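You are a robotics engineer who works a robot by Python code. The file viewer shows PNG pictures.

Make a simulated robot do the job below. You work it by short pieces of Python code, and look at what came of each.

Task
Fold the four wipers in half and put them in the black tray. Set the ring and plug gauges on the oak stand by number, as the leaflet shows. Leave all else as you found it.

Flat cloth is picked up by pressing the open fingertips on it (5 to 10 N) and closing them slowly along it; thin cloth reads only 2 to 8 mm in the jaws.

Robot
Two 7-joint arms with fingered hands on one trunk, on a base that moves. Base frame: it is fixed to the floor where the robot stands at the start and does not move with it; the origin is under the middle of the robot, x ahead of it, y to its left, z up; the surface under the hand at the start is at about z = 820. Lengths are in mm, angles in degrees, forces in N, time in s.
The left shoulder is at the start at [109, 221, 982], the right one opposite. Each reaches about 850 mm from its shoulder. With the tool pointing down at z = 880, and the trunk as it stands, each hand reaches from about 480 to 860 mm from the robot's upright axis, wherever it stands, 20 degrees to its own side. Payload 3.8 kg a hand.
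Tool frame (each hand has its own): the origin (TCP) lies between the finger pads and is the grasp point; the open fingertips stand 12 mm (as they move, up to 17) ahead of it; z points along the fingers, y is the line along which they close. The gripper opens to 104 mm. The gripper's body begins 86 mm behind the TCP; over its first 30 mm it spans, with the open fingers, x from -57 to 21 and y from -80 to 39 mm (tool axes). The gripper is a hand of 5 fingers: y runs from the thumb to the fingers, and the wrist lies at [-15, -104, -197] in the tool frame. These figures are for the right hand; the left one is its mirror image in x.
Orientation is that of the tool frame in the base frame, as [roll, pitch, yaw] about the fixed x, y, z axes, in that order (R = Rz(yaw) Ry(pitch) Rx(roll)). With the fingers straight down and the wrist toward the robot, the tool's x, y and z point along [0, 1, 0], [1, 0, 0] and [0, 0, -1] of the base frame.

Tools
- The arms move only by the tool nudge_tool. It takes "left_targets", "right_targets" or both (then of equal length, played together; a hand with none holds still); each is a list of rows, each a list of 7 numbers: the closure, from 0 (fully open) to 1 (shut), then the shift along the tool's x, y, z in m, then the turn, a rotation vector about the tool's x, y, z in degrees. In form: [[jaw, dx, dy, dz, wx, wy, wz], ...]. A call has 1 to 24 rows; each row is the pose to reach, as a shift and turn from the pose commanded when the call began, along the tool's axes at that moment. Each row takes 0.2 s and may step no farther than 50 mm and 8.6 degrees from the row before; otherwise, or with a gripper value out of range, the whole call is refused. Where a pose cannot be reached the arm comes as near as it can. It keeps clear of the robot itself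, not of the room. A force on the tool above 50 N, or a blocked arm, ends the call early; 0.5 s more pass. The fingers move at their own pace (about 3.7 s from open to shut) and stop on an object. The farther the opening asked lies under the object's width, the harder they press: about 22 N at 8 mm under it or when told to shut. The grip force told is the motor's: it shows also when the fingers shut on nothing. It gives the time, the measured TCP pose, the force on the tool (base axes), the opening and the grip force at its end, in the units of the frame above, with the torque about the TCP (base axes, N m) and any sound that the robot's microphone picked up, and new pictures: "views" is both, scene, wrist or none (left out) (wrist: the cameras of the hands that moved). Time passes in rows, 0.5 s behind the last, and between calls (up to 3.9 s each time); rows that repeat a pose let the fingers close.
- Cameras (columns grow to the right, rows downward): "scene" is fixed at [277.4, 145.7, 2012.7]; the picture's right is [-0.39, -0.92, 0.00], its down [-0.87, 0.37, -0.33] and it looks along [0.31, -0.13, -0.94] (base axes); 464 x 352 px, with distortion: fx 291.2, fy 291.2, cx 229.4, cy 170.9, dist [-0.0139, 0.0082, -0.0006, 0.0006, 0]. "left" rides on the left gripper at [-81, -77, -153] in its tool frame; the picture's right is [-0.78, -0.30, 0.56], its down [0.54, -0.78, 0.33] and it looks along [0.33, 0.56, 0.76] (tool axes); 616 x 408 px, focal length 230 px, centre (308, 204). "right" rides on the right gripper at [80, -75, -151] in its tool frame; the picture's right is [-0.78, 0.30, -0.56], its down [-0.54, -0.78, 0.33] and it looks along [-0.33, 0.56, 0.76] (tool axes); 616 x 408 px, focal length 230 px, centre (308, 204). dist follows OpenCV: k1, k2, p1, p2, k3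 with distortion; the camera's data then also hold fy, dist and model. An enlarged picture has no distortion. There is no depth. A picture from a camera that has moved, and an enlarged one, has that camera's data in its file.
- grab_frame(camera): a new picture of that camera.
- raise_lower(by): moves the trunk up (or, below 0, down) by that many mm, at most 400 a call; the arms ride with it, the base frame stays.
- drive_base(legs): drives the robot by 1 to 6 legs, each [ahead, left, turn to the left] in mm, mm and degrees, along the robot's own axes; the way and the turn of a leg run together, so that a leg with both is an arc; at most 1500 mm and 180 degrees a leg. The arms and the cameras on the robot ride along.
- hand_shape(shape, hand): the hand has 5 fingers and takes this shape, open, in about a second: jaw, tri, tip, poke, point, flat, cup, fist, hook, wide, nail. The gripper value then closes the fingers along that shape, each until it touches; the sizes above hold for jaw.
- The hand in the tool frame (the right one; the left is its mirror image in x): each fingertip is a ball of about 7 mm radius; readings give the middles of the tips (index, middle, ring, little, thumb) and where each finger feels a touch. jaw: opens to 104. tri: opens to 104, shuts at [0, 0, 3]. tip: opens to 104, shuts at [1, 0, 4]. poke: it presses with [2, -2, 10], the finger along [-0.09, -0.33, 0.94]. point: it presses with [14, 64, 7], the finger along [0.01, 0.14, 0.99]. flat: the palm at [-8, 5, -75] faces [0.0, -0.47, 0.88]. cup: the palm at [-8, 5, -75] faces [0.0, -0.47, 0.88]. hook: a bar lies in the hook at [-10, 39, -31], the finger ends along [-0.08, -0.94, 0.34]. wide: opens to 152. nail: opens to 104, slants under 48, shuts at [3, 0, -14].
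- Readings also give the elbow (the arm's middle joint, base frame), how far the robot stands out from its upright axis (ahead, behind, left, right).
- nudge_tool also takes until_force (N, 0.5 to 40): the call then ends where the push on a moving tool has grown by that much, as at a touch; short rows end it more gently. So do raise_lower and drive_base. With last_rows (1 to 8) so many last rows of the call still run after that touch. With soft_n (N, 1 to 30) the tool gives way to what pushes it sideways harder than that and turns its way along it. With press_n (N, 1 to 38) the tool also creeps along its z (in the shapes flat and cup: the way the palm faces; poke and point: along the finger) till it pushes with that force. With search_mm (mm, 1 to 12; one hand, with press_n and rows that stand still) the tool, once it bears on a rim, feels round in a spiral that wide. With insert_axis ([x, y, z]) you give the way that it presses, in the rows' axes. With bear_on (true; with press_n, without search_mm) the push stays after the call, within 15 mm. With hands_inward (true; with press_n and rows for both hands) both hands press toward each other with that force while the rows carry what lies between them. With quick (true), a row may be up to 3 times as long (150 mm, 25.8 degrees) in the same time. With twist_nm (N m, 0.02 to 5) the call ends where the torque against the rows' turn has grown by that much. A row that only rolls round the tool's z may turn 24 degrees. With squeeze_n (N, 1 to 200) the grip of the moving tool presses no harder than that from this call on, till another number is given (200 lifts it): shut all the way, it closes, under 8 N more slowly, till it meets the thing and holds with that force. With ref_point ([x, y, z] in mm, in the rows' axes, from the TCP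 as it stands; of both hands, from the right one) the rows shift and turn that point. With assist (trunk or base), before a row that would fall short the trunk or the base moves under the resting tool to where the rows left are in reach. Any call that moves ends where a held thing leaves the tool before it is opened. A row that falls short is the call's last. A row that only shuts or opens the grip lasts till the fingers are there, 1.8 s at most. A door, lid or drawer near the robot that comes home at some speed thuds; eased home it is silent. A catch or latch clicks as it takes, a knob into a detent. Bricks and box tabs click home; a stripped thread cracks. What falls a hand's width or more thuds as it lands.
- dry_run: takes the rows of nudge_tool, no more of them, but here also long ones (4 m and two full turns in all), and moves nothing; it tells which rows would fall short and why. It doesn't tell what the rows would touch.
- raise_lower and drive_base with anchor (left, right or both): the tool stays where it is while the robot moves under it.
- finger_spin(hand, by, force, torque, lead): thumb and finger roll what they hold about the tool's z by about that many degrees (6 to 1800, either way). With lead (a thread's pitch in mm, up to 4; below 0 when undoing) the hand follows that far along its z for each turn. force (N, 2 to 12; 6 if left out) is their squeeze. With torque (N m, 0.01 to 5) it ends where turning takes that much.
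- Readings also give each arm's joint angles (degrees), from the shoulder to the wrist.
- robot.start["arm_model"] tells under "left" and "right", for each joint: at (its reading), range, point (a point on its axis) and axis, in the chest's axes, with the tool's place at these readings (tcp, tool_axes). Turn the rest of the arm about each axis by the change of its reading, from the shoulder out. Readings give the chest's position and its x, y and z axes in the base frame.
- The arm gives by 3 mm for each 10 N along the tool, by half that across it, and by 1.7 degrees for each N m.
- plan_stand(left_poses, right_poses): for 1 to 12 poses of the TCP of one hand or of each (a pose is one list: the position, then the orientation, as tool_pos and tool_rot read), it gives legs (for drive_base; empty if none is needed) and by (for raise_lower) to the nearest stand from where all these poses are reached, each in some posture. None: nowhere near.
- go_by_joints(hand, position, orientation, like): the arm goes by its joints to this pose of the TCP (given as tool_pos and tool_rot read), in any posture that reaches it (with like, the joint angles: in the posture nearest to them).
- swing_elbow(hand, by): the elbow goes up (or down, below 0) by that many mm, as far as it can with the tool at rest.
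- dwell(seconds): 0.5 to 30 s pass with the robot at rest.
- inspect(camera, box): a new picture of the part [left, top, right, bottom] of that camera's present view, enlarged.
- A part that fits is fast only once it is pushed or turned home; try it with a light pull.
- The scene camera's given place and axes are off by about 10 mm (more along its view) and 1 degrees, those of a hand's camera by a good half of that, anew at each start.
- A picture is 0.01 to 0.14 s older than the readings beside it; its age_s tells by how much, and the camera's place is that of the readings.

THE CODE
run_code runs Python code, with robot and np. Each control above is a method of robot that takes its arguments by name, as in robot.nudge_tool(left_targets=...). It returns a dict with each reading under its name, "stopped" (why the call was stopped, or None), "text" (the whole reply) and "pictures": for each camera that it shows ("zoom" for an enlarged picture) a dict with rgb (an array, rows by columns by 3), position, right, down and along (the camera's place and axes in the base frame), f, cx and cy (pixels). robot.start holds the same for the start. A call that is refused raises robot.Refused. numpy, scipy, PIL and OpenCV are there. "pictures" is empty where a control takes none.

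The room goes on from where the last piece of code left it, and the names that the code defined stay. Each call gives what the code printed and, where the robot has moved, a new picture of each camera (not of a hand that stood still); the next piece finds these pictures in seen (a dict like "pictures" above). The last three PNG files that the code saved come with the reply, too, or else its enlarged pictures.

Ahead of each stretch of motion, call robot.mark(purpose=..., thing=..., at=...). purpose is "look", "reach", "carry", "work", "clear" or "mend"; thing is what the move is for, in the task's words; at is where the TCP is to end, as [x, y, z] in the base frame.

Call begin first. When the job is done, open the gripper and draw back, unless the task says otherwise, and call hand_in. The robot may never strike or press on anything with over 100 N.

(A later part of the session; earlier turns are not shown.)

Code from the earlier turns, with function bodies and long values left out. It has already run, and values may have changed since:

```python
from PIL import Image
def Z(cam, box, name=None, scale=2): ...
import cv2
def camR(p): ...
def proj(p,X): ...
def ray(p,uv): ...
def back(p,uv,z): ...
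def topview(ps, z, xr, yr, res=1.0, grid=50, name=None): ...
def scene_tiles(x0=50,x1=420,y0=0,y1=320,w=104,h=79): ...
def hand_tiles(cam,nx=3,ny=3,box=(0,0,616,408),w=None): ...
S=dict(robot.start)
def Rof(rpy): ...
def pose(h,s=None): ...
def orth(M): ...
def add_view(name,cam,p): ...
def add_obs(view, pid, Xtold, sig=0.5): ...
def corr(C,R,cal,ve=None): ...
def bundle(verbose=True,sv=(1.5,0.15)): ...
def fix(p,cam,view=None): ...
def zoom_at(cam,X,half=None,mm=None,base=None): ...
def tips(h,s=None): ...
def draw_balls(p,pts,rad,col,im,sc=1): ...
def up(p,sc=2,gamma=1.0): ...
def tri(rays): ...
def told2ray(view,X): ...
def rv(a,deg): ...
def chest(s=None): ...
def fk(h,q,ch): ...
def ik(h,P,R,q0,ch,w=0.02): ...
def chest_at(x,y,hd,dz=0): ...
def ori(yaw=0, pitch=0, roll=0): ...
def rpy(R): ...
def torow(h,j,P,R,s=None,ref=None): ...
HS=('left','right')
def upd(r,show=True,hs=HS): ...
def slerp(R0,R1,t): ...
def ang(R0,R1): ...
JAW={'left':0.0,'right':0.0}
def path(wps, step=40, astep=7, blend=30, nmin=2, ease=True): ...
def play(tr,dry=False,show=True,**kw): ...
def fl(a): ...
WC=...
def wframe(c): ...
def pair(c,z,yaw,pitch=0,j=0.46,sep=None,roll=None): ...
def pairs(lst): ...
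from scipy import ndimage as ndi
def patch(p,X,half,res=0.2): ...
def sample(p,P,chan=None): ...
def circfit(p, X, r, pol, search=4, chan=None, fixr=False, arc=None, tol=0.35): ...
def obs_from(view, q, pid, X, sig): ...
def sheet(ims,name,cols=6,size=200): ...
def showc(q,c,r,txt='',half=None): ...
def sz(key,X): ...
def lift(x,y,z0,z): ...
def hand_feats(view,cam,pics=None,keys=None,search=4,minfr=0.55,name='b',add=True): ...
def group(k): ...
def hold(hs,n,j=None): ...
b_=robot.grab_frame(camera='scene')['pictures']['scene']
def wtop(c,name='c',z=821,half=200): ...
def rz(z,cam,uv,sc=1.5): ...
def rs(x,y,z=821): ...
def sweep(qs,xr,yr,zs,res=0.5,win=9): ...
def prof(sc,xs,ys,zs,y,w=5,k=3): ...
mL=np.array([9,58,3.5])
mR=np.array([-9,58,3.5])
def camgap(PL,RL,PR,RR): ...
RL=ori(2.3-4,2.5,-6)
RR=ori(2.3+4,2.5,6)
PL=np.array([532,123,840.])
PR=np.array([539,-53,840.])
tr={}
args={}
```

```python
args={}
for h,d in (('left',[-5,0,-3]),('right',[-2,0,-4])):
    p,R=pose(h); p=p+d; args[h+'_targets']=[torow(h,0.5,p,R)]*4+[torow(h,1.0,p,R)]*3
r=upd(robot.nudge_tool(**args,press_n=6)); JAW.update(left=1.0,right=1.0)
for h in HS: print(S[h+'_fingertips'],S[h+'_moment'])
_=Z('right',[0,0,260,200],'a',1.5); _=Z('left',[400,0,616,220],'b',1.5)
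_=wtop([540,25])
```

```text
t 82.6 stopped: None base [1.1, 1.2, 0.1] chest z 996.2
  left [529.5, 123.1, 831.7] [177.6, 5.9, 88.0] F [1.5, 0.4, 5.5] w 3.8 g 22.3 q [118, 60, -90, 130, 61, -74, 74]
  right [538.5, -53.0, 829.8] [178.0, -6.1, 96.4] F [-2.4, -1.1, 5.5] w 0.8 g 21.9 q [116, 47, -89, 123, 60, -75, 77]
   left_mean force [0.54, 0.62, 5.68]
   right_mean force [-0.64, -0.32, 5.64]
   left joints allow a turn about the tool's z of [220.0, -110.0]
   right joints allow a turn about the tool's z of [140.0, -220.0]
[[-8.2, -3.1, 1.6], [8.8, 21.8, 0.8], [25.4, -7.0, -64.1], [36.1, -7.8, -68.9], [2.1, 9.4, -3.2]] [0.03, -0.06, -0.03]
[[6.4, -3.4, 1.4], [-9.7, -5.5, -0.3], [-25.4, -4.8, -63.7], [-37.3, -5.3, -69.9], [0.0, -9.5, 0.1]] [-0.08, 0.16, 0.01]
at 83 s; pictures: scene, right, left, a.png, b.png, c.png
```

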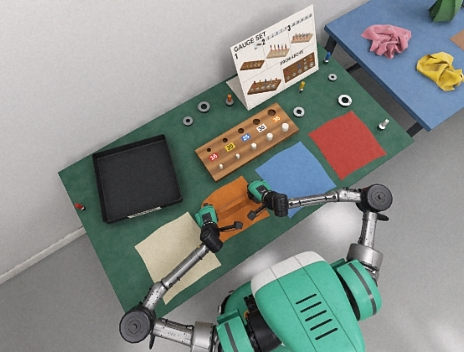

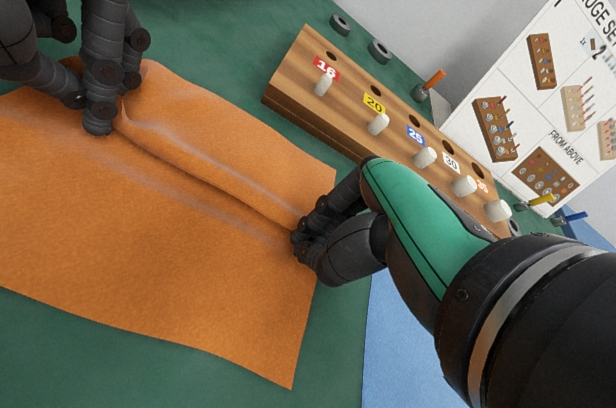

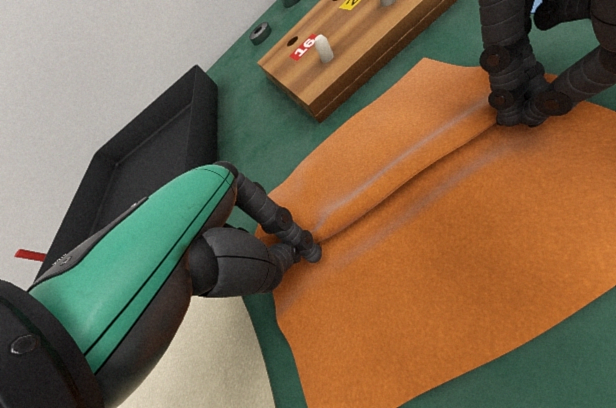

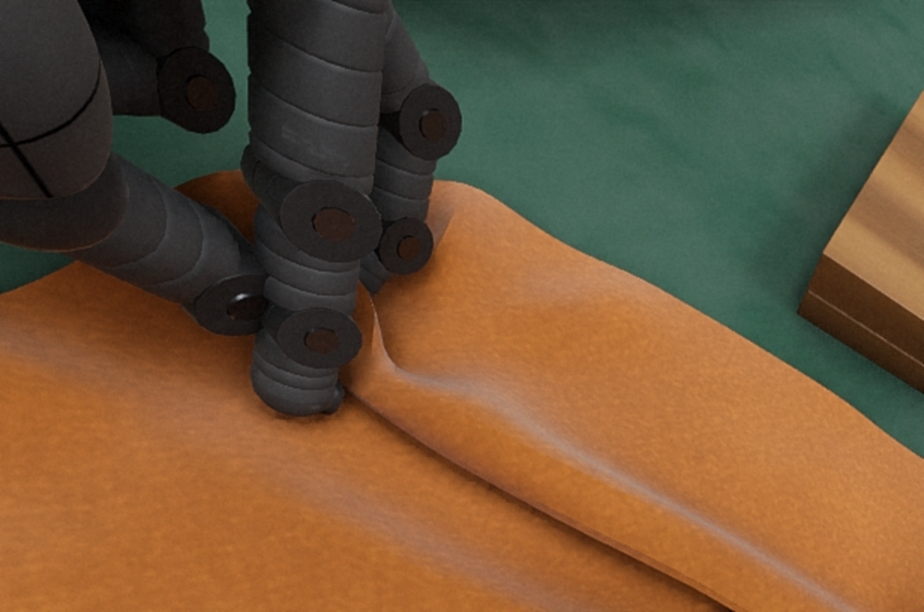

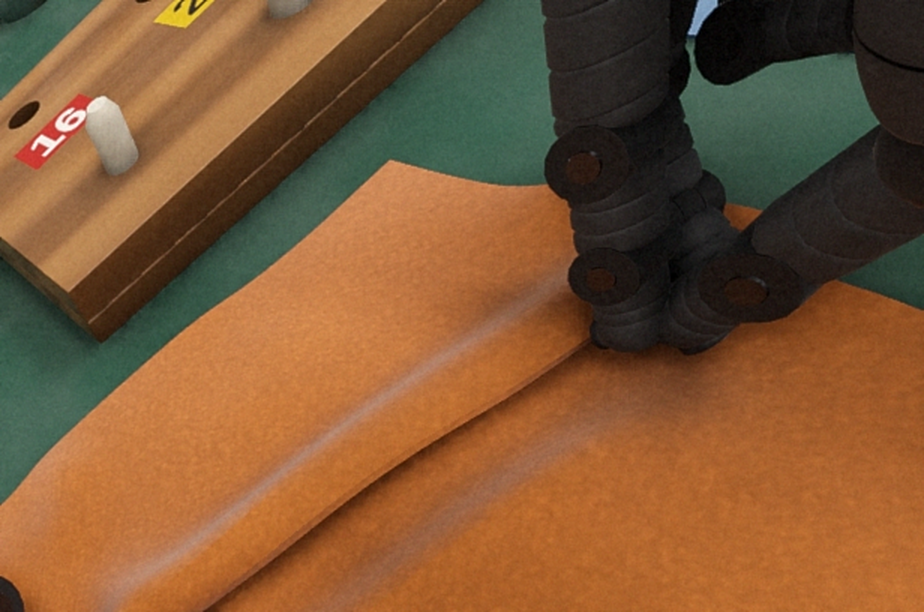

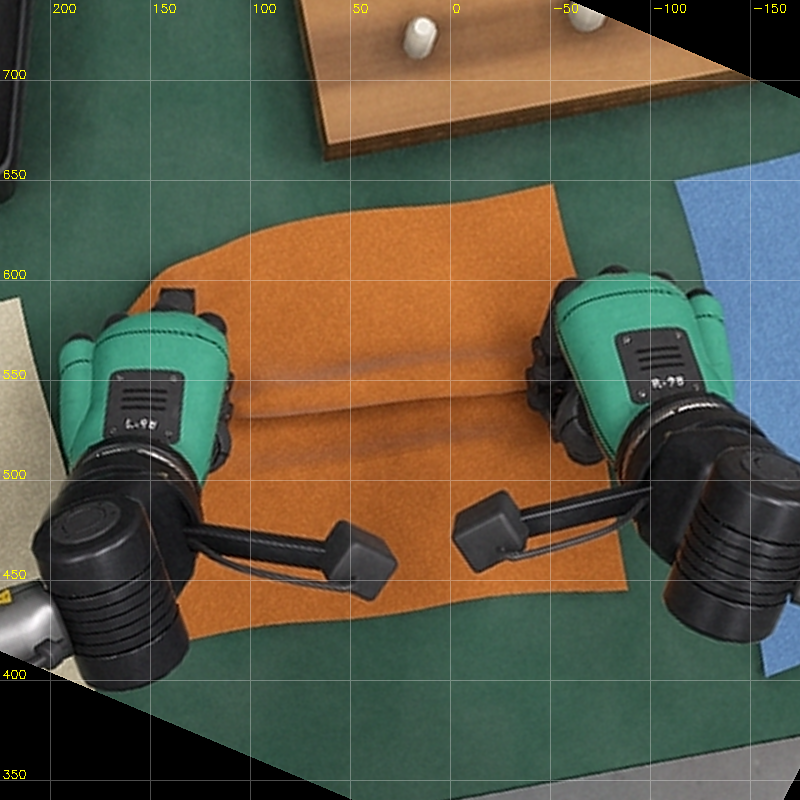

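```python
robot.mark(purpose='mend',thing='orange wiper',at=[435,35,868])
tr={}
for h,Rt in (('left',ori(-4,-8,-6)),('right',ori(4,-8,6))):
    p,R=pose(h); tr[h]=[(0.85,p+[0,0,2],R),(0.75,p+[0,0,5],R)]+[(j,p+[0,0,d],slerp(R,Rt,t)) for j,d,t in ((0.6,12,.1),(0.45,22,.3),(0.3,30,.6),(0.15,35,.85),(0,37,1))]
r=play(tr)
r=upd(robot.drive_base(legs=[[-100,0,0]]))
_=wtop([530,25])
```

```text
t 84.5 stopped: None base [1.1, 1.2, 0.1] chest z 996.3
  left [529.7, 122.6, 866.2] [-171.4, 6.0, 86.7] F [0.1, 0.3, 0.2] w 67.8 g 0.0 q [121, 56, -85, 119, 79, -80, 64]
  right [539.8, -52.4, 864.3] [-172.0, -5.9, 93.3] F [0.6, 0.4, 0.4] w 61.0 g 0.1 q [119, 42, -84, 114, 75, -83, 71]
   left joints allow a turn about the tool's z of [200.0, -140.0]
   right joints allow a turn about the tool's z of [140.0, -170.0]
t 90.9 stopped: None base [-100.4, 0.5, 0.0] chest z 996.1
  left [429.8, 123.2, 864.3] [-171.3, 6.0, 86.8] F [0.0, 0.3, 0.0] w 95.6 g 0.1 q [121, 56, -85, 120, 79, -80, 64]
  right [440.0, -52.6, 862.8] [-171.9, -5.9, 93.3] F [0.6, 0.5, 0.2] w 96.9 g 0.0 q [119, 42, -84, 114, 75, -82, 71]
at 91 s; pictures: scene, right, left, c.png
```

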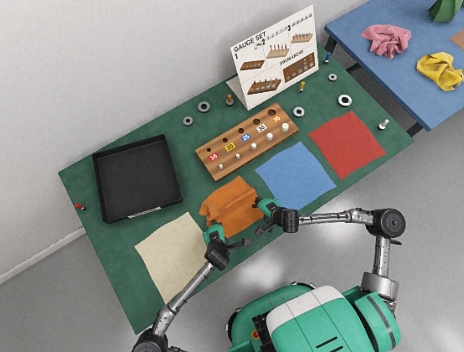

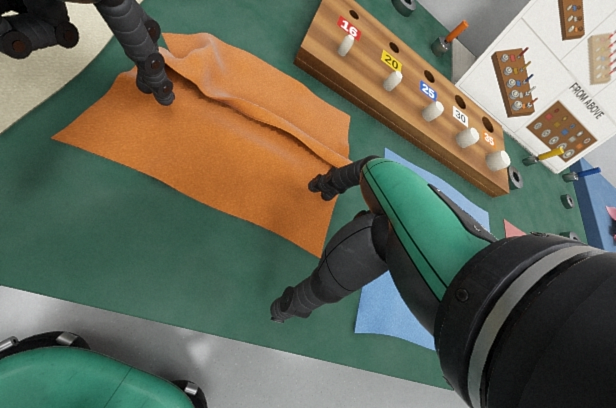

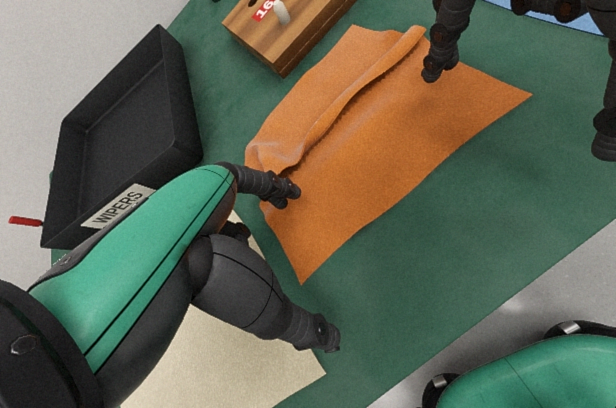

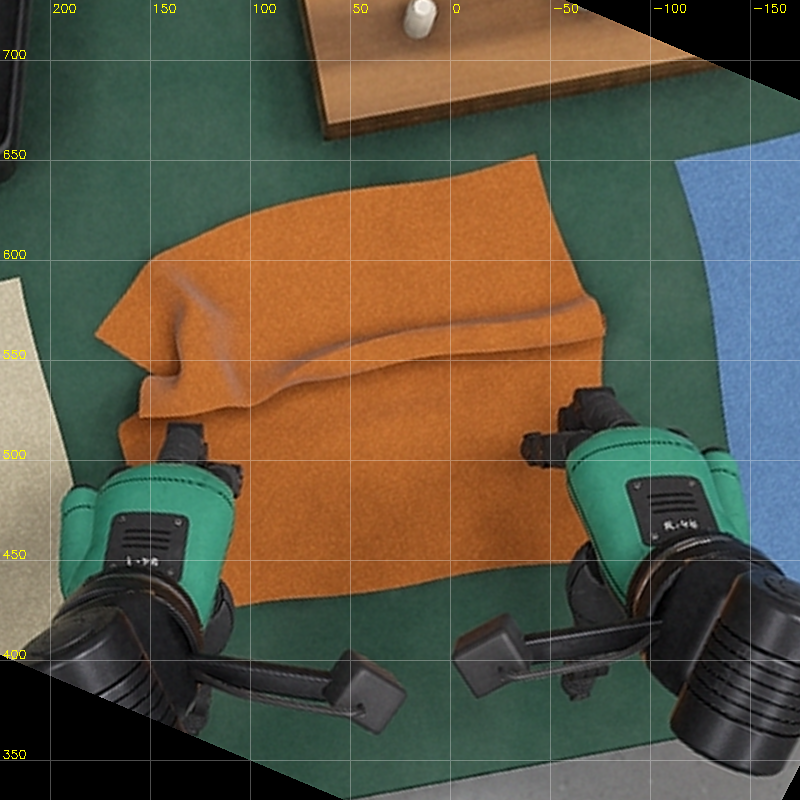

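```python
robot.mark(purpose='mend',thing='orange wiper',at=[330,20,847])
RLd=ori(-4,-15,-5); RRd=ori(4,-15,5)
PL=np.array([457,136,832.])-RLd@mL; PR=np.array([479,-59,832.])-RRd@mR
u=np.array([-0.985,-0.17,0])
print(PL,PR,camgap(PL,RLd,PR,RRd),camgap(PL+u*98,RLd,PR+u*85,RRd))
for h,P,R,d in (('left',PL,RLd,98),('right',PR,RRd,85)):
    print(ik(h,P+u*d-[0,0,3],R,S[h+'_joint angles'],chest()))
tr=path({'left':[(0,PL,RLd)],'right':[(0,PR,RRd)]},step=12,astep=3)
full={h:tr[h]+[(0,P+u*d*t-[0,0,3],R) for t in (0,.25,.5,.75,1)] for h,P,R,d in (('left',PL,RLd,98),('right',PR,RRd,85))}
play(full,dry=True)
```

```text
[401.6 131.2 851.1] [423.6 -54.2 851.1] 18.390576149556644 22.471310915647642
(array([122.6,  61.7, -83.9, 140. ,  86.3, -86.6,  77.2]), np.float64(0.002626567051711324), np.float64(0.00104725634824724))
(array([119.4,  49.1, -82.9, 130.3,  82.7, -88. ,  79.7]), np.float64(0.0022143248510497833), np.float64(0.0007151095583381452))
['every row is in reach']
at 92 s; pictures: scene
```

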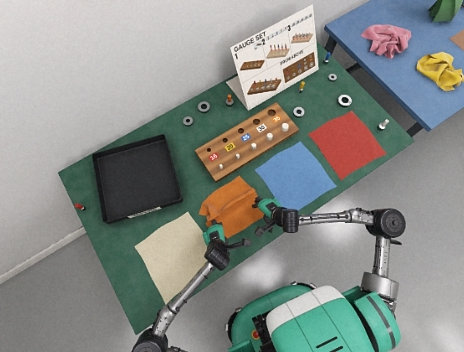

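```python
r=play(tr)
args={}
for h,d in (('left',98),('right',85)):
    p,R=pose(h); p=p-[0,0,3]
    args[h+'_targets']=[torow(h,0,p+u*d*t,R) for t in (0,0,0,0.04,0.12,0.23,0.35,0.47,0.59,0.71,0.82,0.91,0.97,1.0)]
r=upd(robot.nudge_tool(**args,press_n=2.5))
for h in HS: print(tips(h)[[0,1,4]])
_=wtop([480,25])
```

```text
t 95.2 stopped: None base [-100.3, 0.5, 0.0] chest z 996.2
  left [400.5, 130.5, 852.1] [-165.0, 5.1, 87.5] F [-0.1, -0.1, -0.1] w 95.6 g 0.1 q [120, 57, -85, 121, 84, -84, 64]
  right [422.7, -53.6, 852.1] [-164.9, -4.9, 92.7] F [0.7, 0.5, 0.3] w 96.9 g 0.0 q [118, 41, -84, 112, 81, -86, 70]
   left joints allow a turn about the tool's z of [190.0, -140.0]
   right joints allow a turn about the tool's z of [130.0, -150.0]
t 98.5 stopped: None base [-100.4, 0.5, 0.0] chest z 996.2
  left [304.0, 115.0, 848.5] [-165.1, 5.1, 87.5] F [0.0, 0.1, 0.0] w 95.6 g 0.0 q [120, 62, -81, 140, 86, -88, 77]
  right [339.3, -68.5, 847.5] [-165.0, -4.8, 92.6] F [0.4, 0.2, 0.2] w 96.9 g 0.1 q [117, 49, -81, 130, 82, -89, 80]
   left joints allow a turn about the tool's z of [230.0, -140.0]
   right joints allow a turn about the tool's z of [130.0, -230.0]
[[360.2 102.1 831.6]
 [360.8 119.8 829. ]
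 [246.8 119.5 863.6]]
[[393.4 -55.8 831.3]
 [395.5 -72.6 827.3]
 [280.9 -72.3 862.1]]
at 99 s; pictures: scene, right, left, c.png
```

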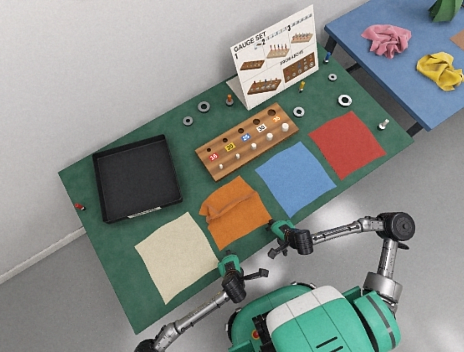

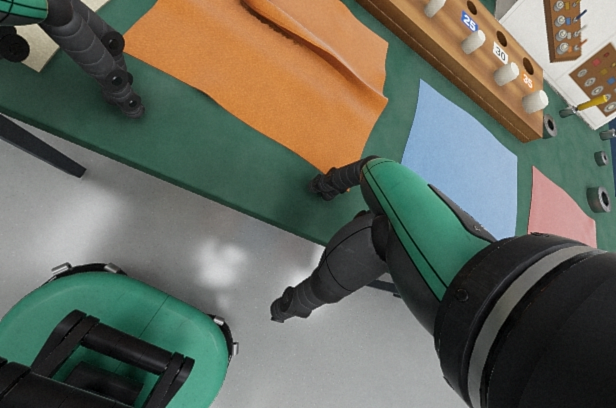

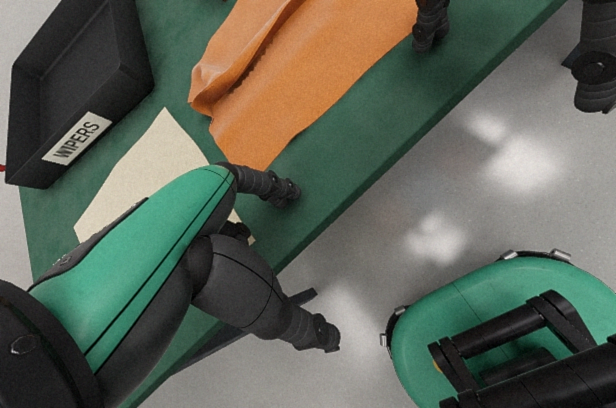

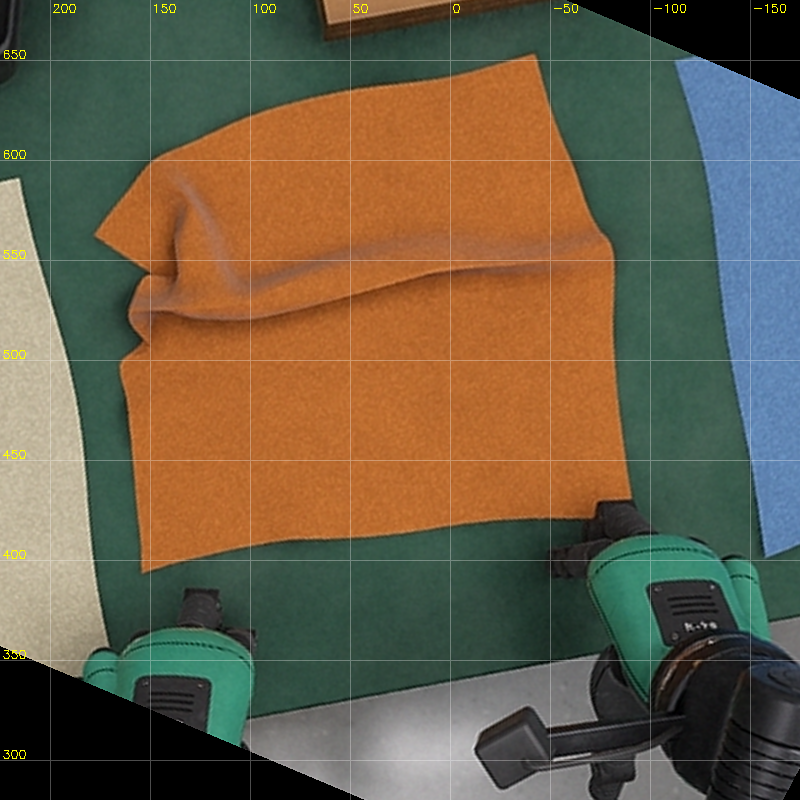

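```python
robot.mark(purpose='reach',thing='orange wiper',at=[517,25,832])
RL=ori(6.7-12,0,-2); RR=ori(6.7+12,0,2)
PL=np.array([507.5,112,842.]); PR=np.array([527.5,-61,842.])
print(camgap(PL,RL,PR,RR))
wp={}
for h,P,R in (('left',PL,RL),('right',PR,RR)):
    p,R0=pose(h); wp[h]=[(0,p+[8,0,28],slerp(R0,R,0.2)),(0.25,P+[0,0,34],R),(0.25,P,R)]
tr=path(wp,step=30,astep=5,blend=18)
print([round(camgap(a[1],a[2],b[1],b[2])) for a,b in zip(tr['left'],tr['right'])])
r=play(tr)
M0={h:np.array(S[h+'_moment']) for h in HS}; F0_={h:np.array(S[h+'_contact_force']) for h in HS}
def share():
    for h in HS:
        F=np.array(S[h+'_contact_force'])-F0_[h]; M=np.array(S[h+'_moment'])-M0[h]; p,R=pose(h)
        f=R.T@F; m=R.T@M*1000; z=11.
        y=(m[0]+z*f[1])/f[2]; x=(z*f[0]-m[1])/f[2]
        print(h,'load',round(-f[2],1),'centre x,y',round(x,1),round(y,1),'tips',np.array(S[h+'_fingertips'])[[0,1,4]].tolist())
args={}
for h in HS:
    p,R=pose(h); args[h+'_targets']=[torow(h,0.25,p-[0,0,d],R) for d in (4,7,8.5,8.5,8.5,8.5,8.5)]
r=upd(robot.nudge_tool(**args,press_n=5.5)); share()
```

```text
18.70037709747521
[23, 23, 21, 20, 18, 18, 18, 18, 19, 19, 19]
t 102.0 stopped: None base [-100.3, 0.5, 0.0] chest z 995.0
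  left [508.1, 110.8, 841.7] [-179.8, 1.6, 84.5] F [-0.2, 0.0, 0.1] w 79.9 g 0.1 q [117, 47, -87, 109, 66, -74, 60]
  right [527.0, -60.8, 841.9] [-179.9, -2.3, 108.7] F [0.6, 0.4, 0.3] w 78.6 g 0.1 q [113, 40, -84, 101, 69, -69, 46]
   left joints allow a turn about the tool's z of [150.0, -150.0]
   right joints allow a turn about the tool's z of [130.0, -120.0]
t 103.5 stopped: None base [-100.3, 0.5, 0.0] chest z 995.4
  left [508.0, 110.7, 831.9] [179.6, 1.6, 84.5] F [-0.5, 1.1, 5.6] w 79.4 g 0.0 q [115, 48, -88, 110, 64, -73, 61]
  right [526.8, -60.4, 831.9] [179.7, -2.2, 108.6] F [1.1, -0.8, 6.4] w 78.3 g 0.0 q [112, 40, -84, 101, 68, -68, 47]
   left_mean force [-0.29, 1.25, 6.54]
   right_mean force [1.11, -0.67, 6.81]
   left joints allow a turn about the tool's z of [150.0, -150.0]
   right joints allow a turn about the tool's z of [130.0, -120.0]
left load 5.5 centre x,y 6.2 27.3 tips [[-9.2, 45.2, 4.3], [9.0, 46.5, 3.8], [0.9, -47.5, 3.1]]
right load 6.1 centre x,y -3.3 10.4 tips [[8.5, 45.5, 3.9], [-8.5, 46.3, 2.7], [0.2, -47.4, 2.5]]
at 104 s; pictures: scene, right, left
```

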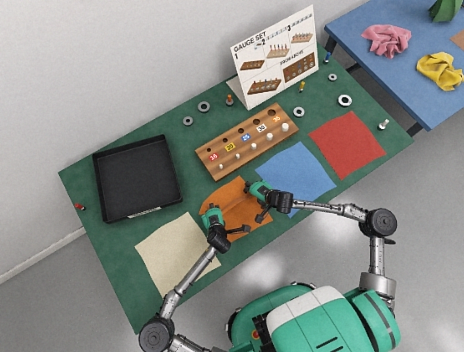

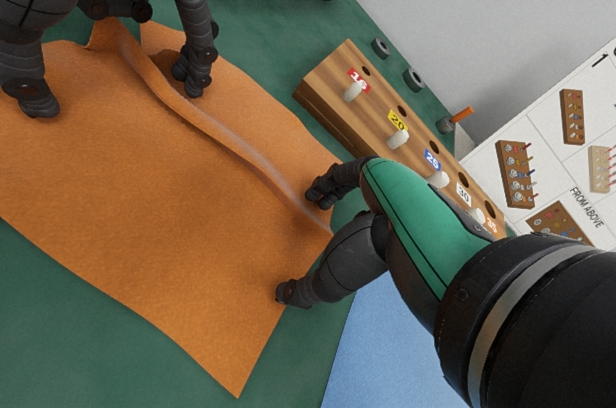

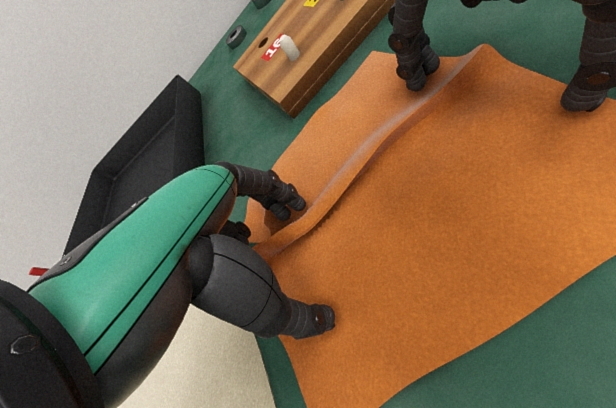

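```python
robot.mark(purpose='work',thing='orange wiper',at=[517,25,832])
rows=[[1.0,0,0,0,0,0,0]]*3
r=upd(robot.nudge_tool(left_targets=rows,right_targets=rows,press_n=5.5)); JAW.update(left=1.0,right=1.0); share()
_=Z('right',[0,0,300,220],'a',1.5); _=Z('left',[360,0,616,220],'b',1.5)
_=wtop([520,25])
```

```text
t 108.2 stopped: stopped in row 1 (left hand): the held thing left the tool; the commanded pose is now the measured one base [-100.4, 0.5, 0.0] chest z 995.3
  left [508.1, 110.6, 832.5] [179.8, 1.8, 84.5] F [0.3, -0.7, 2.3] w 0.0 g 0.0 q [115, 48, -87, 110, 64, -73, 61]
  right [526.8, -60.1, 833.0] [179.9, -1.9, 108.8] F [-1.1, -0.3, 5.6] w 6.5 g 22.1 q [112, 40, -84, 101, 68, -68, 46]
   left joints allow a turn about the tool's z of [150.0, -150.0]
   right joints allow a turn about the tool's z of [130.0, -120.0]
   stopped in row 1 (left hand) the held thing left the tool; the commanded pose is now the measured one
left load 2.2 centre x,y 13.2 0.5 tips [[-8.9, 1.6, 2.8], [9.0, 10.9, 4.3], [2.3, 0.1, 2.3]]
right load 5.3 centre x,y 1.7 4.3 tips [[6.3, 1.4, 2.7], [-9.8, 8.7, 0.5], [-2.5, -10.0, 0.8]]
at 110 s; pictures: scene, right, left, a.png, b.png, c.png
```

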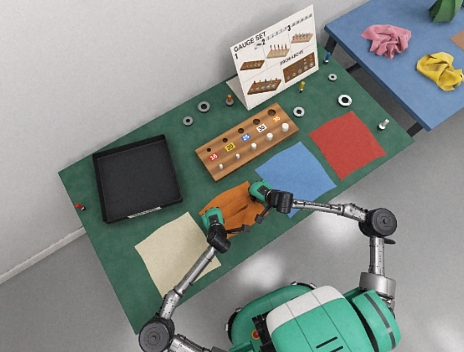

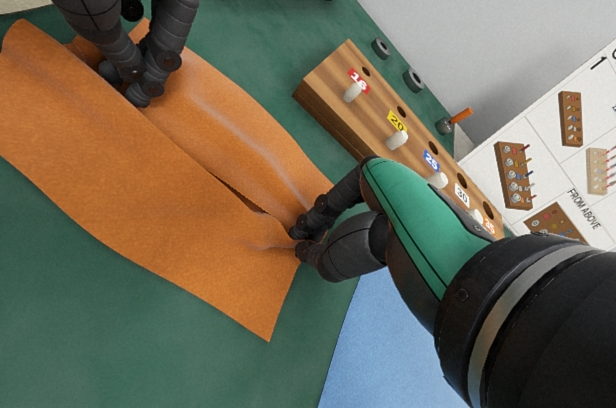

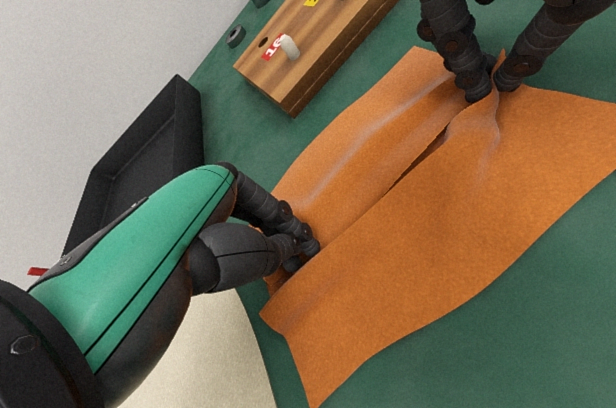

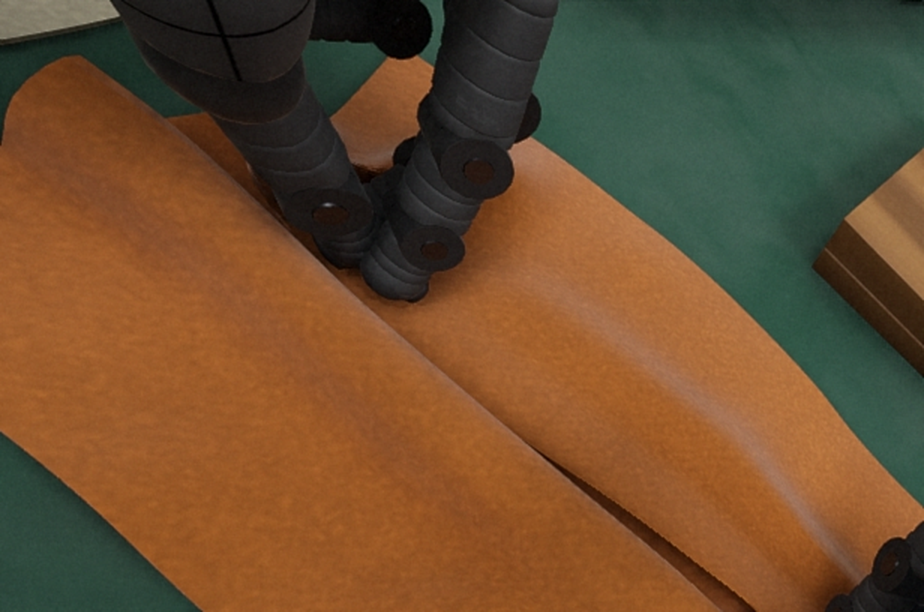

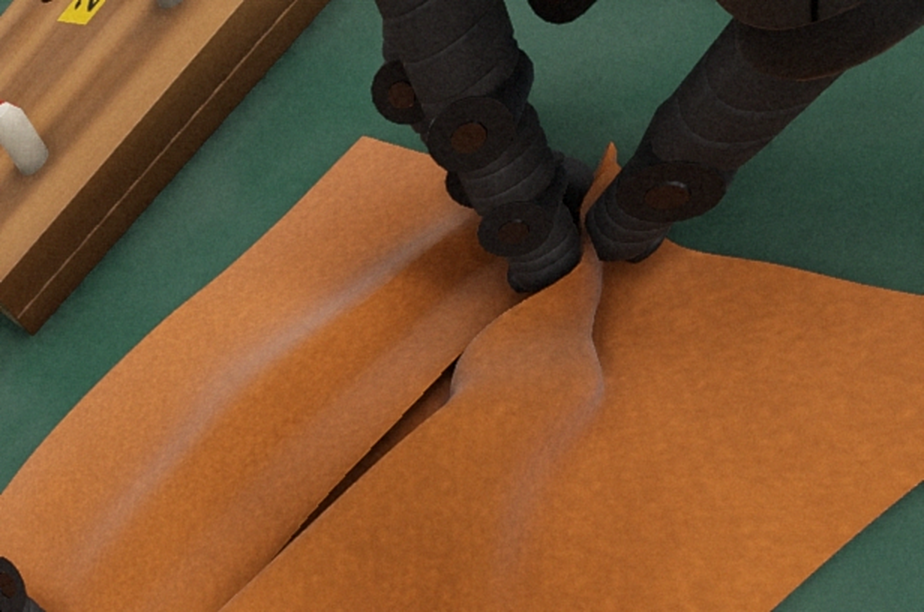

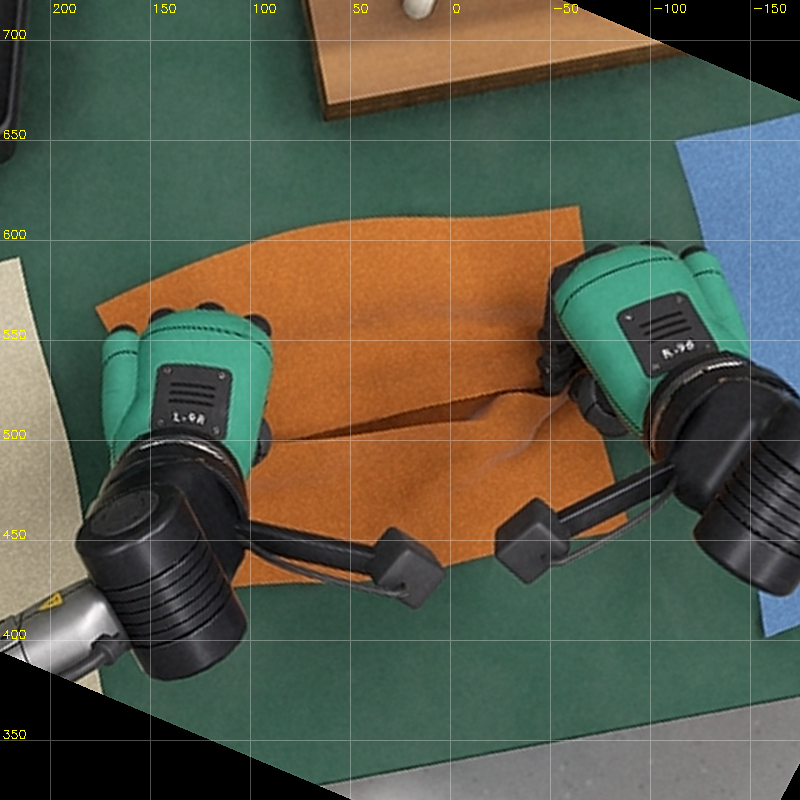

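```python
a=topview([fix(p,'right') for p in hand_tiles('right',2,2)],821,(350,650),(-150,230),0.5,50,'a')
robot.mark(purpose='mend',thing='orange wiper',at=[405,35,856])
RLd=ori(-4,-15,-5); RRd=ori(4,-15,5)
PL=np.array([442,133,840.])-RLd@mL; PR=np.array([478,-62,840.])-RRd@mR
wp={}
for h,P,R in (('left',PL,RLd),('right',PR,RRd)):
    p,R0=pose(h); wp[h]=[(0.45,p+[0,0,42],slerp(R0,R,0.25)),(0.0,P+[12,0,24],R),(0.0,P,R)]
tr=path(wp,step=18,astep=4,blend=12)
for h in HS:
    p,R0=pose(h); tr[h]=[(0.85,p+[0,0,1],R0),(0.75,p+[0,0,3],R0)]+[(min(j,0.72),P,R) for j,P,R in tr[h]]
print([round(camgap(a[1],a[2],b[1],b[2])) for a,b in zip(tr['left'],tr['right'])])
r=play(tr)
for h in HS: print(tips(h)[[0,1,4]])
_=wtop([480,25])
```

```text
[16, 16, 15, 14, 12, 11, 12, 13, 15, 18, 20, 23, 25, 25, 25]
t 116.4 stopped: None base [-100.3, 0.5, 0.0] chest z 996.2
  left [386.9, 128.2, 858.4] [-165.1, 4.8, 87.4] F [-0.1, -0.3, -0.1] w 98.0 g 0.1 q [117, 57, -81, 124, 84, -87, 65]
  right [423.4, -57.4, 856.5] [-165.3, -4.7, 92.9] F [0.3, 0.5, 0.4] w 95.6 g 0.1 q [116, 41, -80, 112, 79, -88, 69]
   left joints allow a turn about the tool's z of [200.0, -140.0]
   right joints allow a turn about the tool's z of [130.0, -150.0]
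[[440.1 115.2 840.5]
 [442.8 133.  838.9]
 [328.9 132.2 871.6]]
[[478.5 -44.5 839.8]
 [479.7 -61.  836.7]
 [365.8 -61.2 870. ]]
at 117 s; pictures: scene, right, left, a.png, c.png
```

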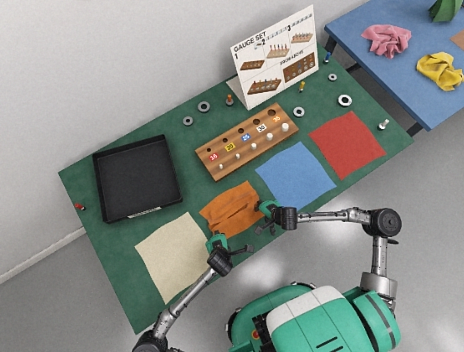

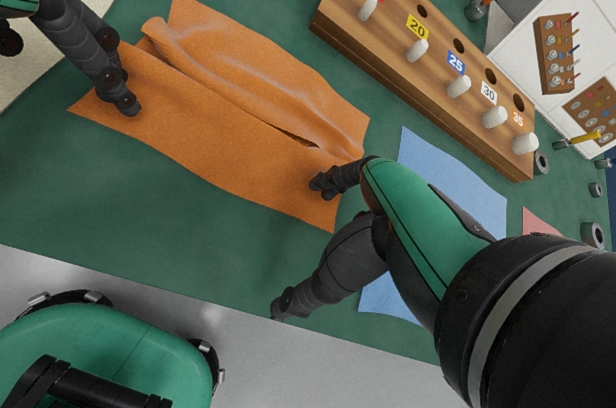

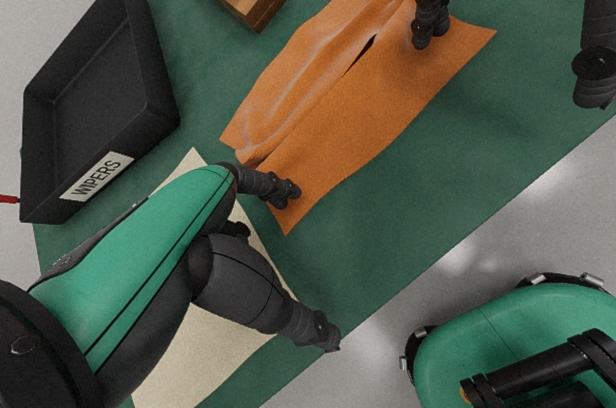

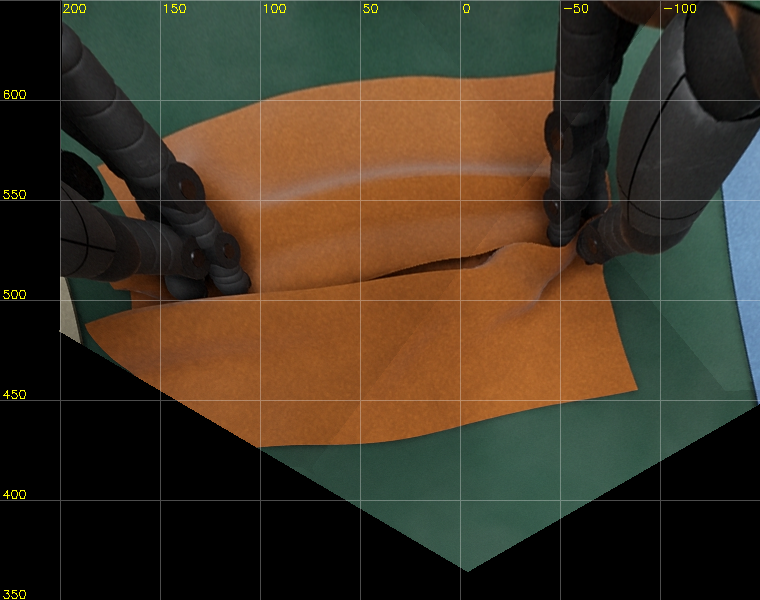

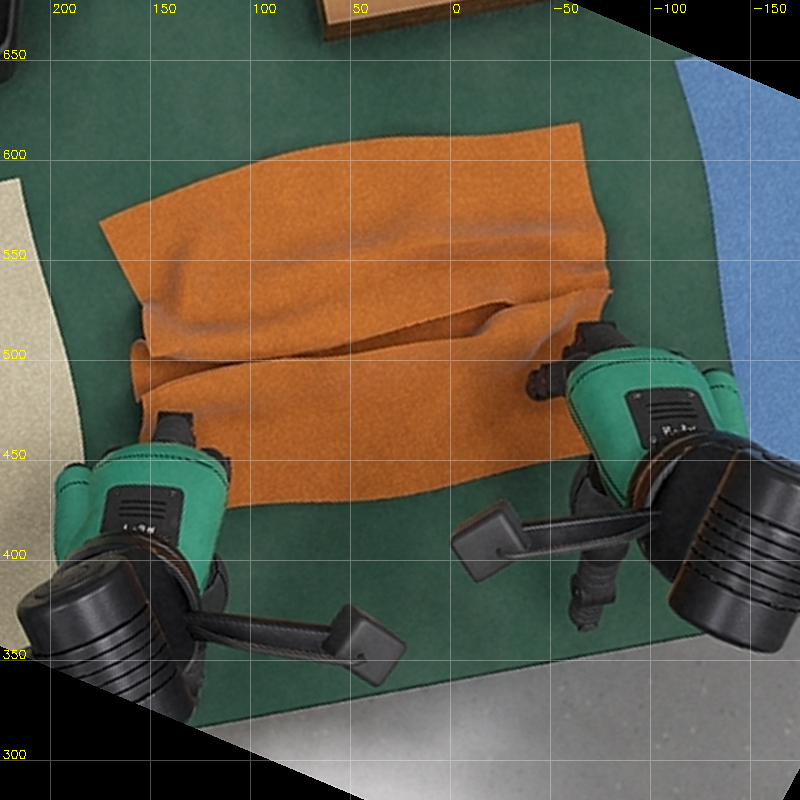

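```python
robot.mark(purpose='mend',thing='orange wiper',at=[312,27,847])
u=np.array([-0.995,-0.1,0]); args={}
for h,d,dz in (('left',96,8.5),('right',92,7.5)):
    p,R=pose(h)
    ts=[0.02,0.06]+list(np.linspace(0.12,0.88,11))+[0.94,0.98,1.0]
    args[h+'_targets']=[torow(h,0,p-[0,0,dz*k],R) for k in (0.5,0.9,1,1,1,1)]+[torow(h,0,p+u*d*t-[0,0,dz],R) for t in ts]
r=upd(robot.nudge_tool(**args,press_n=6))
for h in HS: print(tips(h)[[0,1,4]])
_=wtop([480,25])
```

```text
t 122.0 stopped: None base [-100.3, 0.5, 0.0] chest z 996.3
  left [291.5, 118.4, 848.9] [-165.4, 4.6, 87.4] F [2.1, -0.2, 3.9] w 102.6 g 0.1 q [116, 63, -77, 143, 86, -90, 78]
  right [331.9, -66.3, 847.4] [-165.4, -4.9, 92.8] F [2.6, 0.3, 3.7] w 95.6 g 0.1 q [114, 48, -77, 132, 80, -91, 81]
   left joints allow a turn about the tool's z of [230.0, -130.0]
   right joints allow a turn about the tool's z of [130.0, -230.0]
[[347.7 105.5 831.7]
 [347.8 123.2 828.2]
 [233.4 122.4 861.8]]
[[387.  -53.4 830.8]
 [388.2 -69.9 827.6]
 [274.7 -69.6 861.7]]
at 122 s; pictures: scene, right, left, c.png
```

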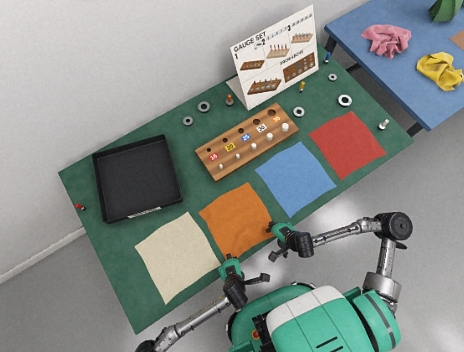

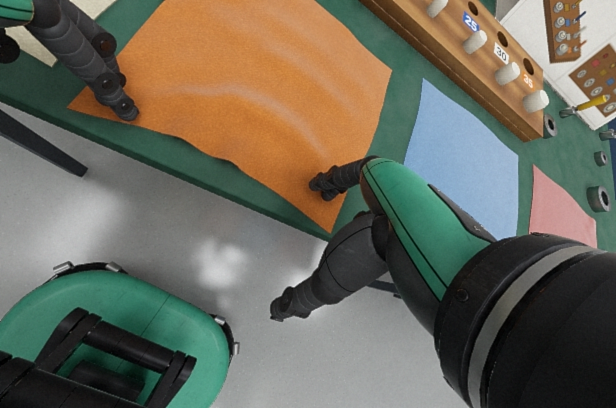

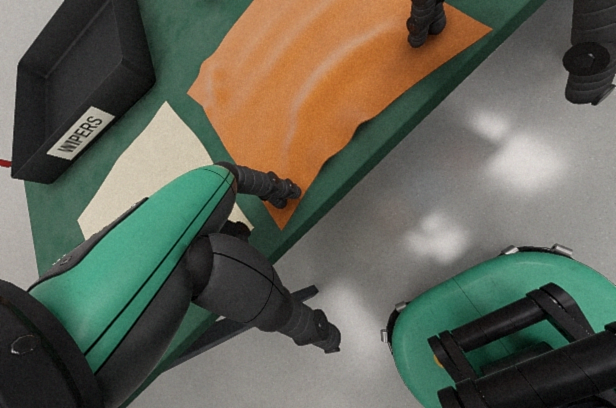

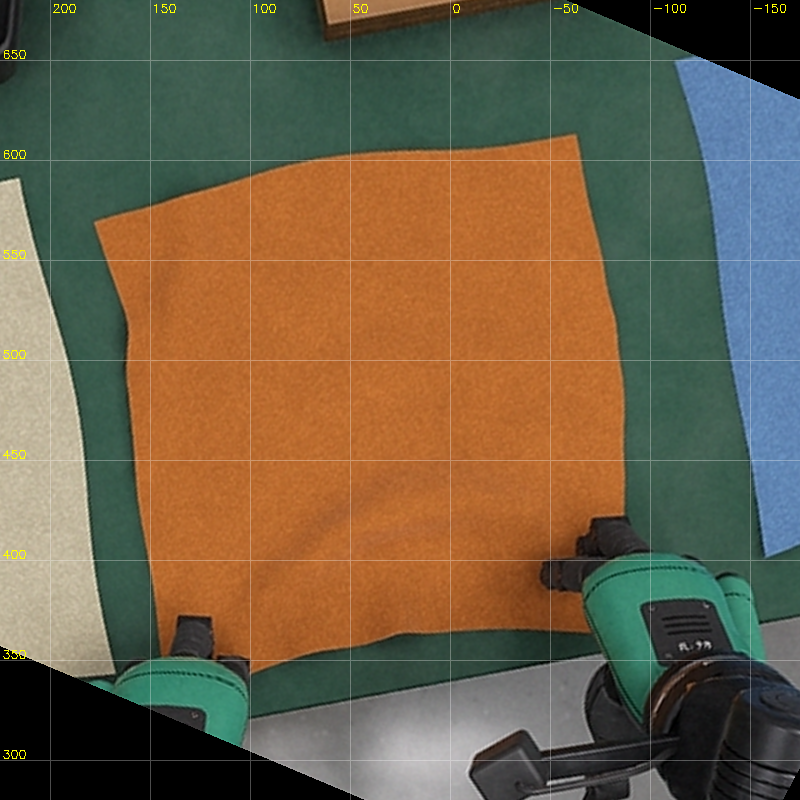

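```python
def edge_trace(A,B,cam='scene',nrep=3,span=16,z=821.5):
    A=np.array([*A,z]); B=np.array([*B,z]); L=np.linalg.norm(B-A); t=(B-A)/L; n=np.cross([0,0,1],t)
    ss=np.arange(2,L-2,0.5); ds=np.arange(-span,span,0.1); out=np.zeros((nrep,len(ss)))
    for k in range(nrep):
        for part in np.array_split(np.arange(len(ss)),2):
            C=A+t*ss[part].mean(); q=fix(zoom_at(cam,C,mm=75,base=b_ if cam=='scene' else None),cam)
            P=A+t*ss[part][:,None,None]+n*ds[None,:,None]
            g=np.stack([sample(q,P,c) for c in ((1,0,0),(0,1,0),(0,0,1))],-1)
            gr=np.linalg.norm(ndi.gaussian_filter1d(g,4,axis=1,order=1),axis=-1); i=gr.argmax(1)
            w=np.where(np.abs(np.arange(len(ds))[None]-i[:,None])<12,gr**2,0); out[k,part]=(w*ds).sum(1)/w.sum(1)
    return ss,out.mean(0)
def plot(curves,name,W=1200,H=200,sx=4.5):
    ims=[]
    for ss,y,lim in curves:
        im=np.full((H,W,3),255,np.uint8)
        for g in range(0,260,25): cv2.line(im,(int(g*sx),0),(int(g*sx),H),(220,220,220),1); cv2.putText(im,str(g),(int(g*sx)+2,12),0,0.4,(0,0,0),1)
        cv2.polylines(im,[np.stack([ss*sx,H/2-y/lim*H/2],-1).astype(np.int32)],False,(200,0,0),1,cv2.LINE_AA); ims.append(im)
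    Image.fromarray(np.vstack(ims)).save(name+'.png')
cs=[]
for w,i,j in (('cream',0,1),('cream',1,2),('blue',0,1),('blue',0,3),('red',0,1)):
    ss,y=edge_trace(WC[w][i],WC[w][j]); cs.append((ss,ndi.gaussian_filter1d(y,4,order=1)*2,0.25))
plot(cs,'a')
```

```text
at 132 s; pictures: a.png
```

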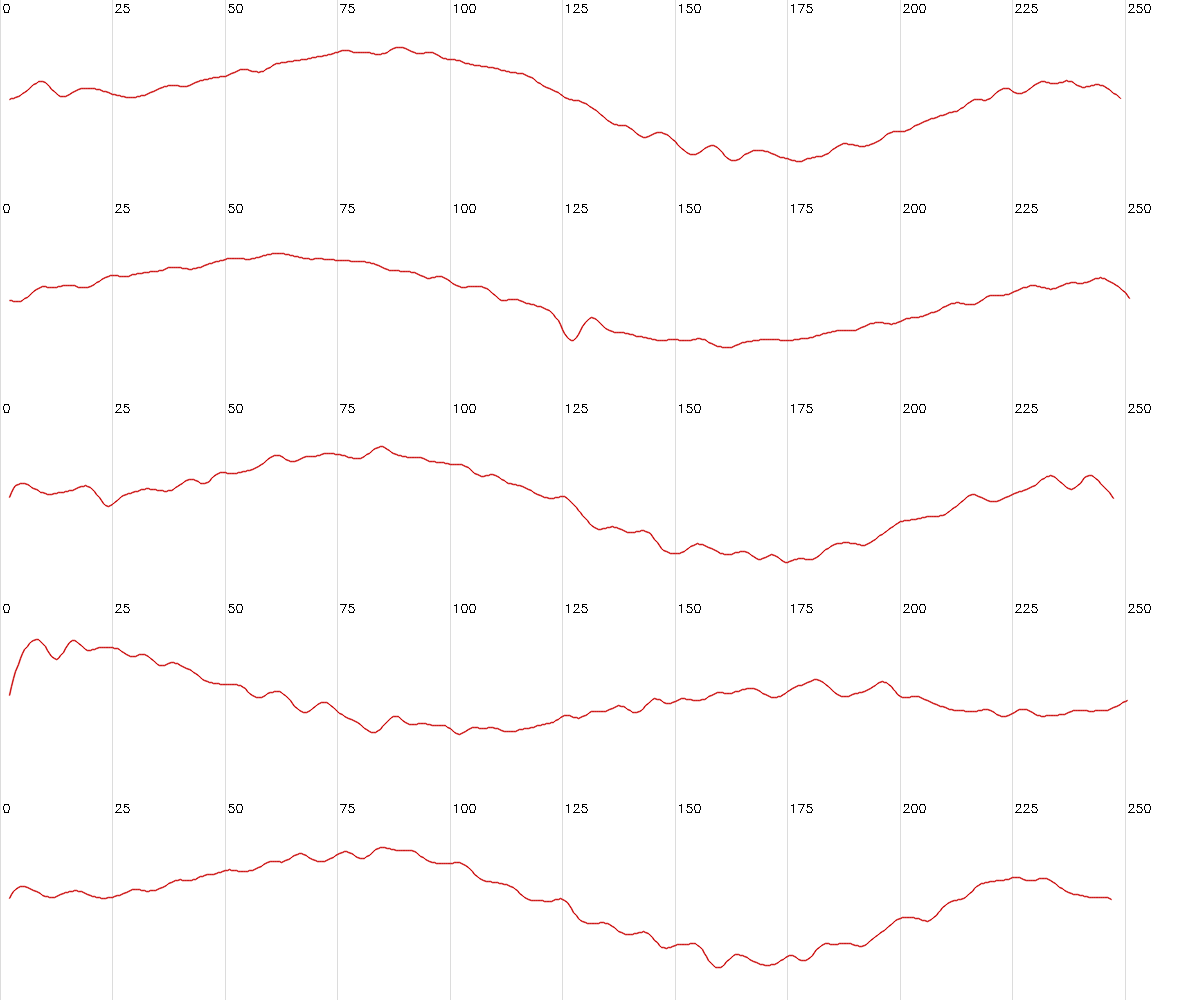

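```python
robot.mark(purpose='reach',thing='orange wiper',at=[471,35,832])
yw=8.6; RL=ori(yw-3.5,0.7,-1); RR=ori(yw+3.5,0.7,1)
PL=np.array([455,138,841.]); PR=np.array([486,-68,841.]); J0=0.37
print(camgap(PL,RL,PR,RR))
wp={}
for h,P,R in (('left',PL,RL),('right',PR,RR)):
    p,R0=pose(h); wp[h]=[(0.05,p+[4,0,22],slerp(R0,R,0.15)),(J0,P+[-6,0,20],R),(J0,P,R)]
tr=path(wp,step=26,astep=5,blend=12)
print([round(camgap(a[1],a[2],b[1],b[2])) for a,b in zip(tr['left'],tr['right'])])
r=play(tr)
def zero():
    for h in HS: M0[h]=np.array(S[h+'_moment']); F0_[h]=np.array(S[h+'_contact_force'])
zero()
args={}
for h,P,R in (('left',PL,RL),('right',PR,RR)):
    args[h+'_targets']=[torow(h,J0,P-[0,0,d],R) for d in (4,7,8.5,8.5,8.5,8.5,8.5)]
r=upd(robot.nudge_tool(**args,press_n=7)); share()
```

```text
19.04183764835652
[25, 22, 21, 19, 19, 18, 18, 19, 19, 19]
t 134.9 stopped: None base [-100.3, 0.5, 0.0] chest z 995.9
  left [454.3, 137.9, 838.0] [-180.0, 1.1, 94.8] F [0.2, 0.2, -0.1] w 67.2 g 0.0 q [113, 54, -84, 122, 61, -85, 74]
  right [484.8, -68.0, 838.8] [179.7, -1.0, 102.0] F [0.6, 0.5, 0.4] w 61.0 g 0.1 q [111, 43, -82, 112, 63, -77, 59]
   left joints allow a turn about the tool's z of [220.0, -130.0]
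   right joints allow a turn about the tool's z of [150.0, -190.0]
t 136.7 stopped: None base [-100.4, 0.5, 0.0] chest z 996.0
  left [455.0, 137.7, 832.9] [179.1, 0.9, 95.4] F [0.8, 0.9, 6.5] w 65.9 g 0.1 q [112, 54, -84, 123, 59, -85, 75]
  right [485.7, -67.7, 832.7] [179.4, -0.9, 102.0] F [0.3, 0.5, 6.6] w 67.2 g 0.1 q [110, 43, -82, 112, 62, -76, 59]
   left_mean force [0.88, 0.35, 8.39]
   right_mean force [0.71, 0.51, 8.98]
   left joints allow a turn about the tool's z of [220.0, -130.0]
   right joints allow a turn about the tool's z of [140.0, -190.0]
left load 6.6 centre x,y 14.3 1.9 tips [[-8.9, 40.3, 4.0], [9.1, 40.0, 4.2], [0.0, -40.9, 4.3]]
right load 6.2 centre x,y -7.0 -22.3 tips [[9.0, 40.1, 3.8], [-9.4, 38.7, 3.1], [-0.2, -41.2, 2.7]]
at 137 s; pictures: scene, right, left
```

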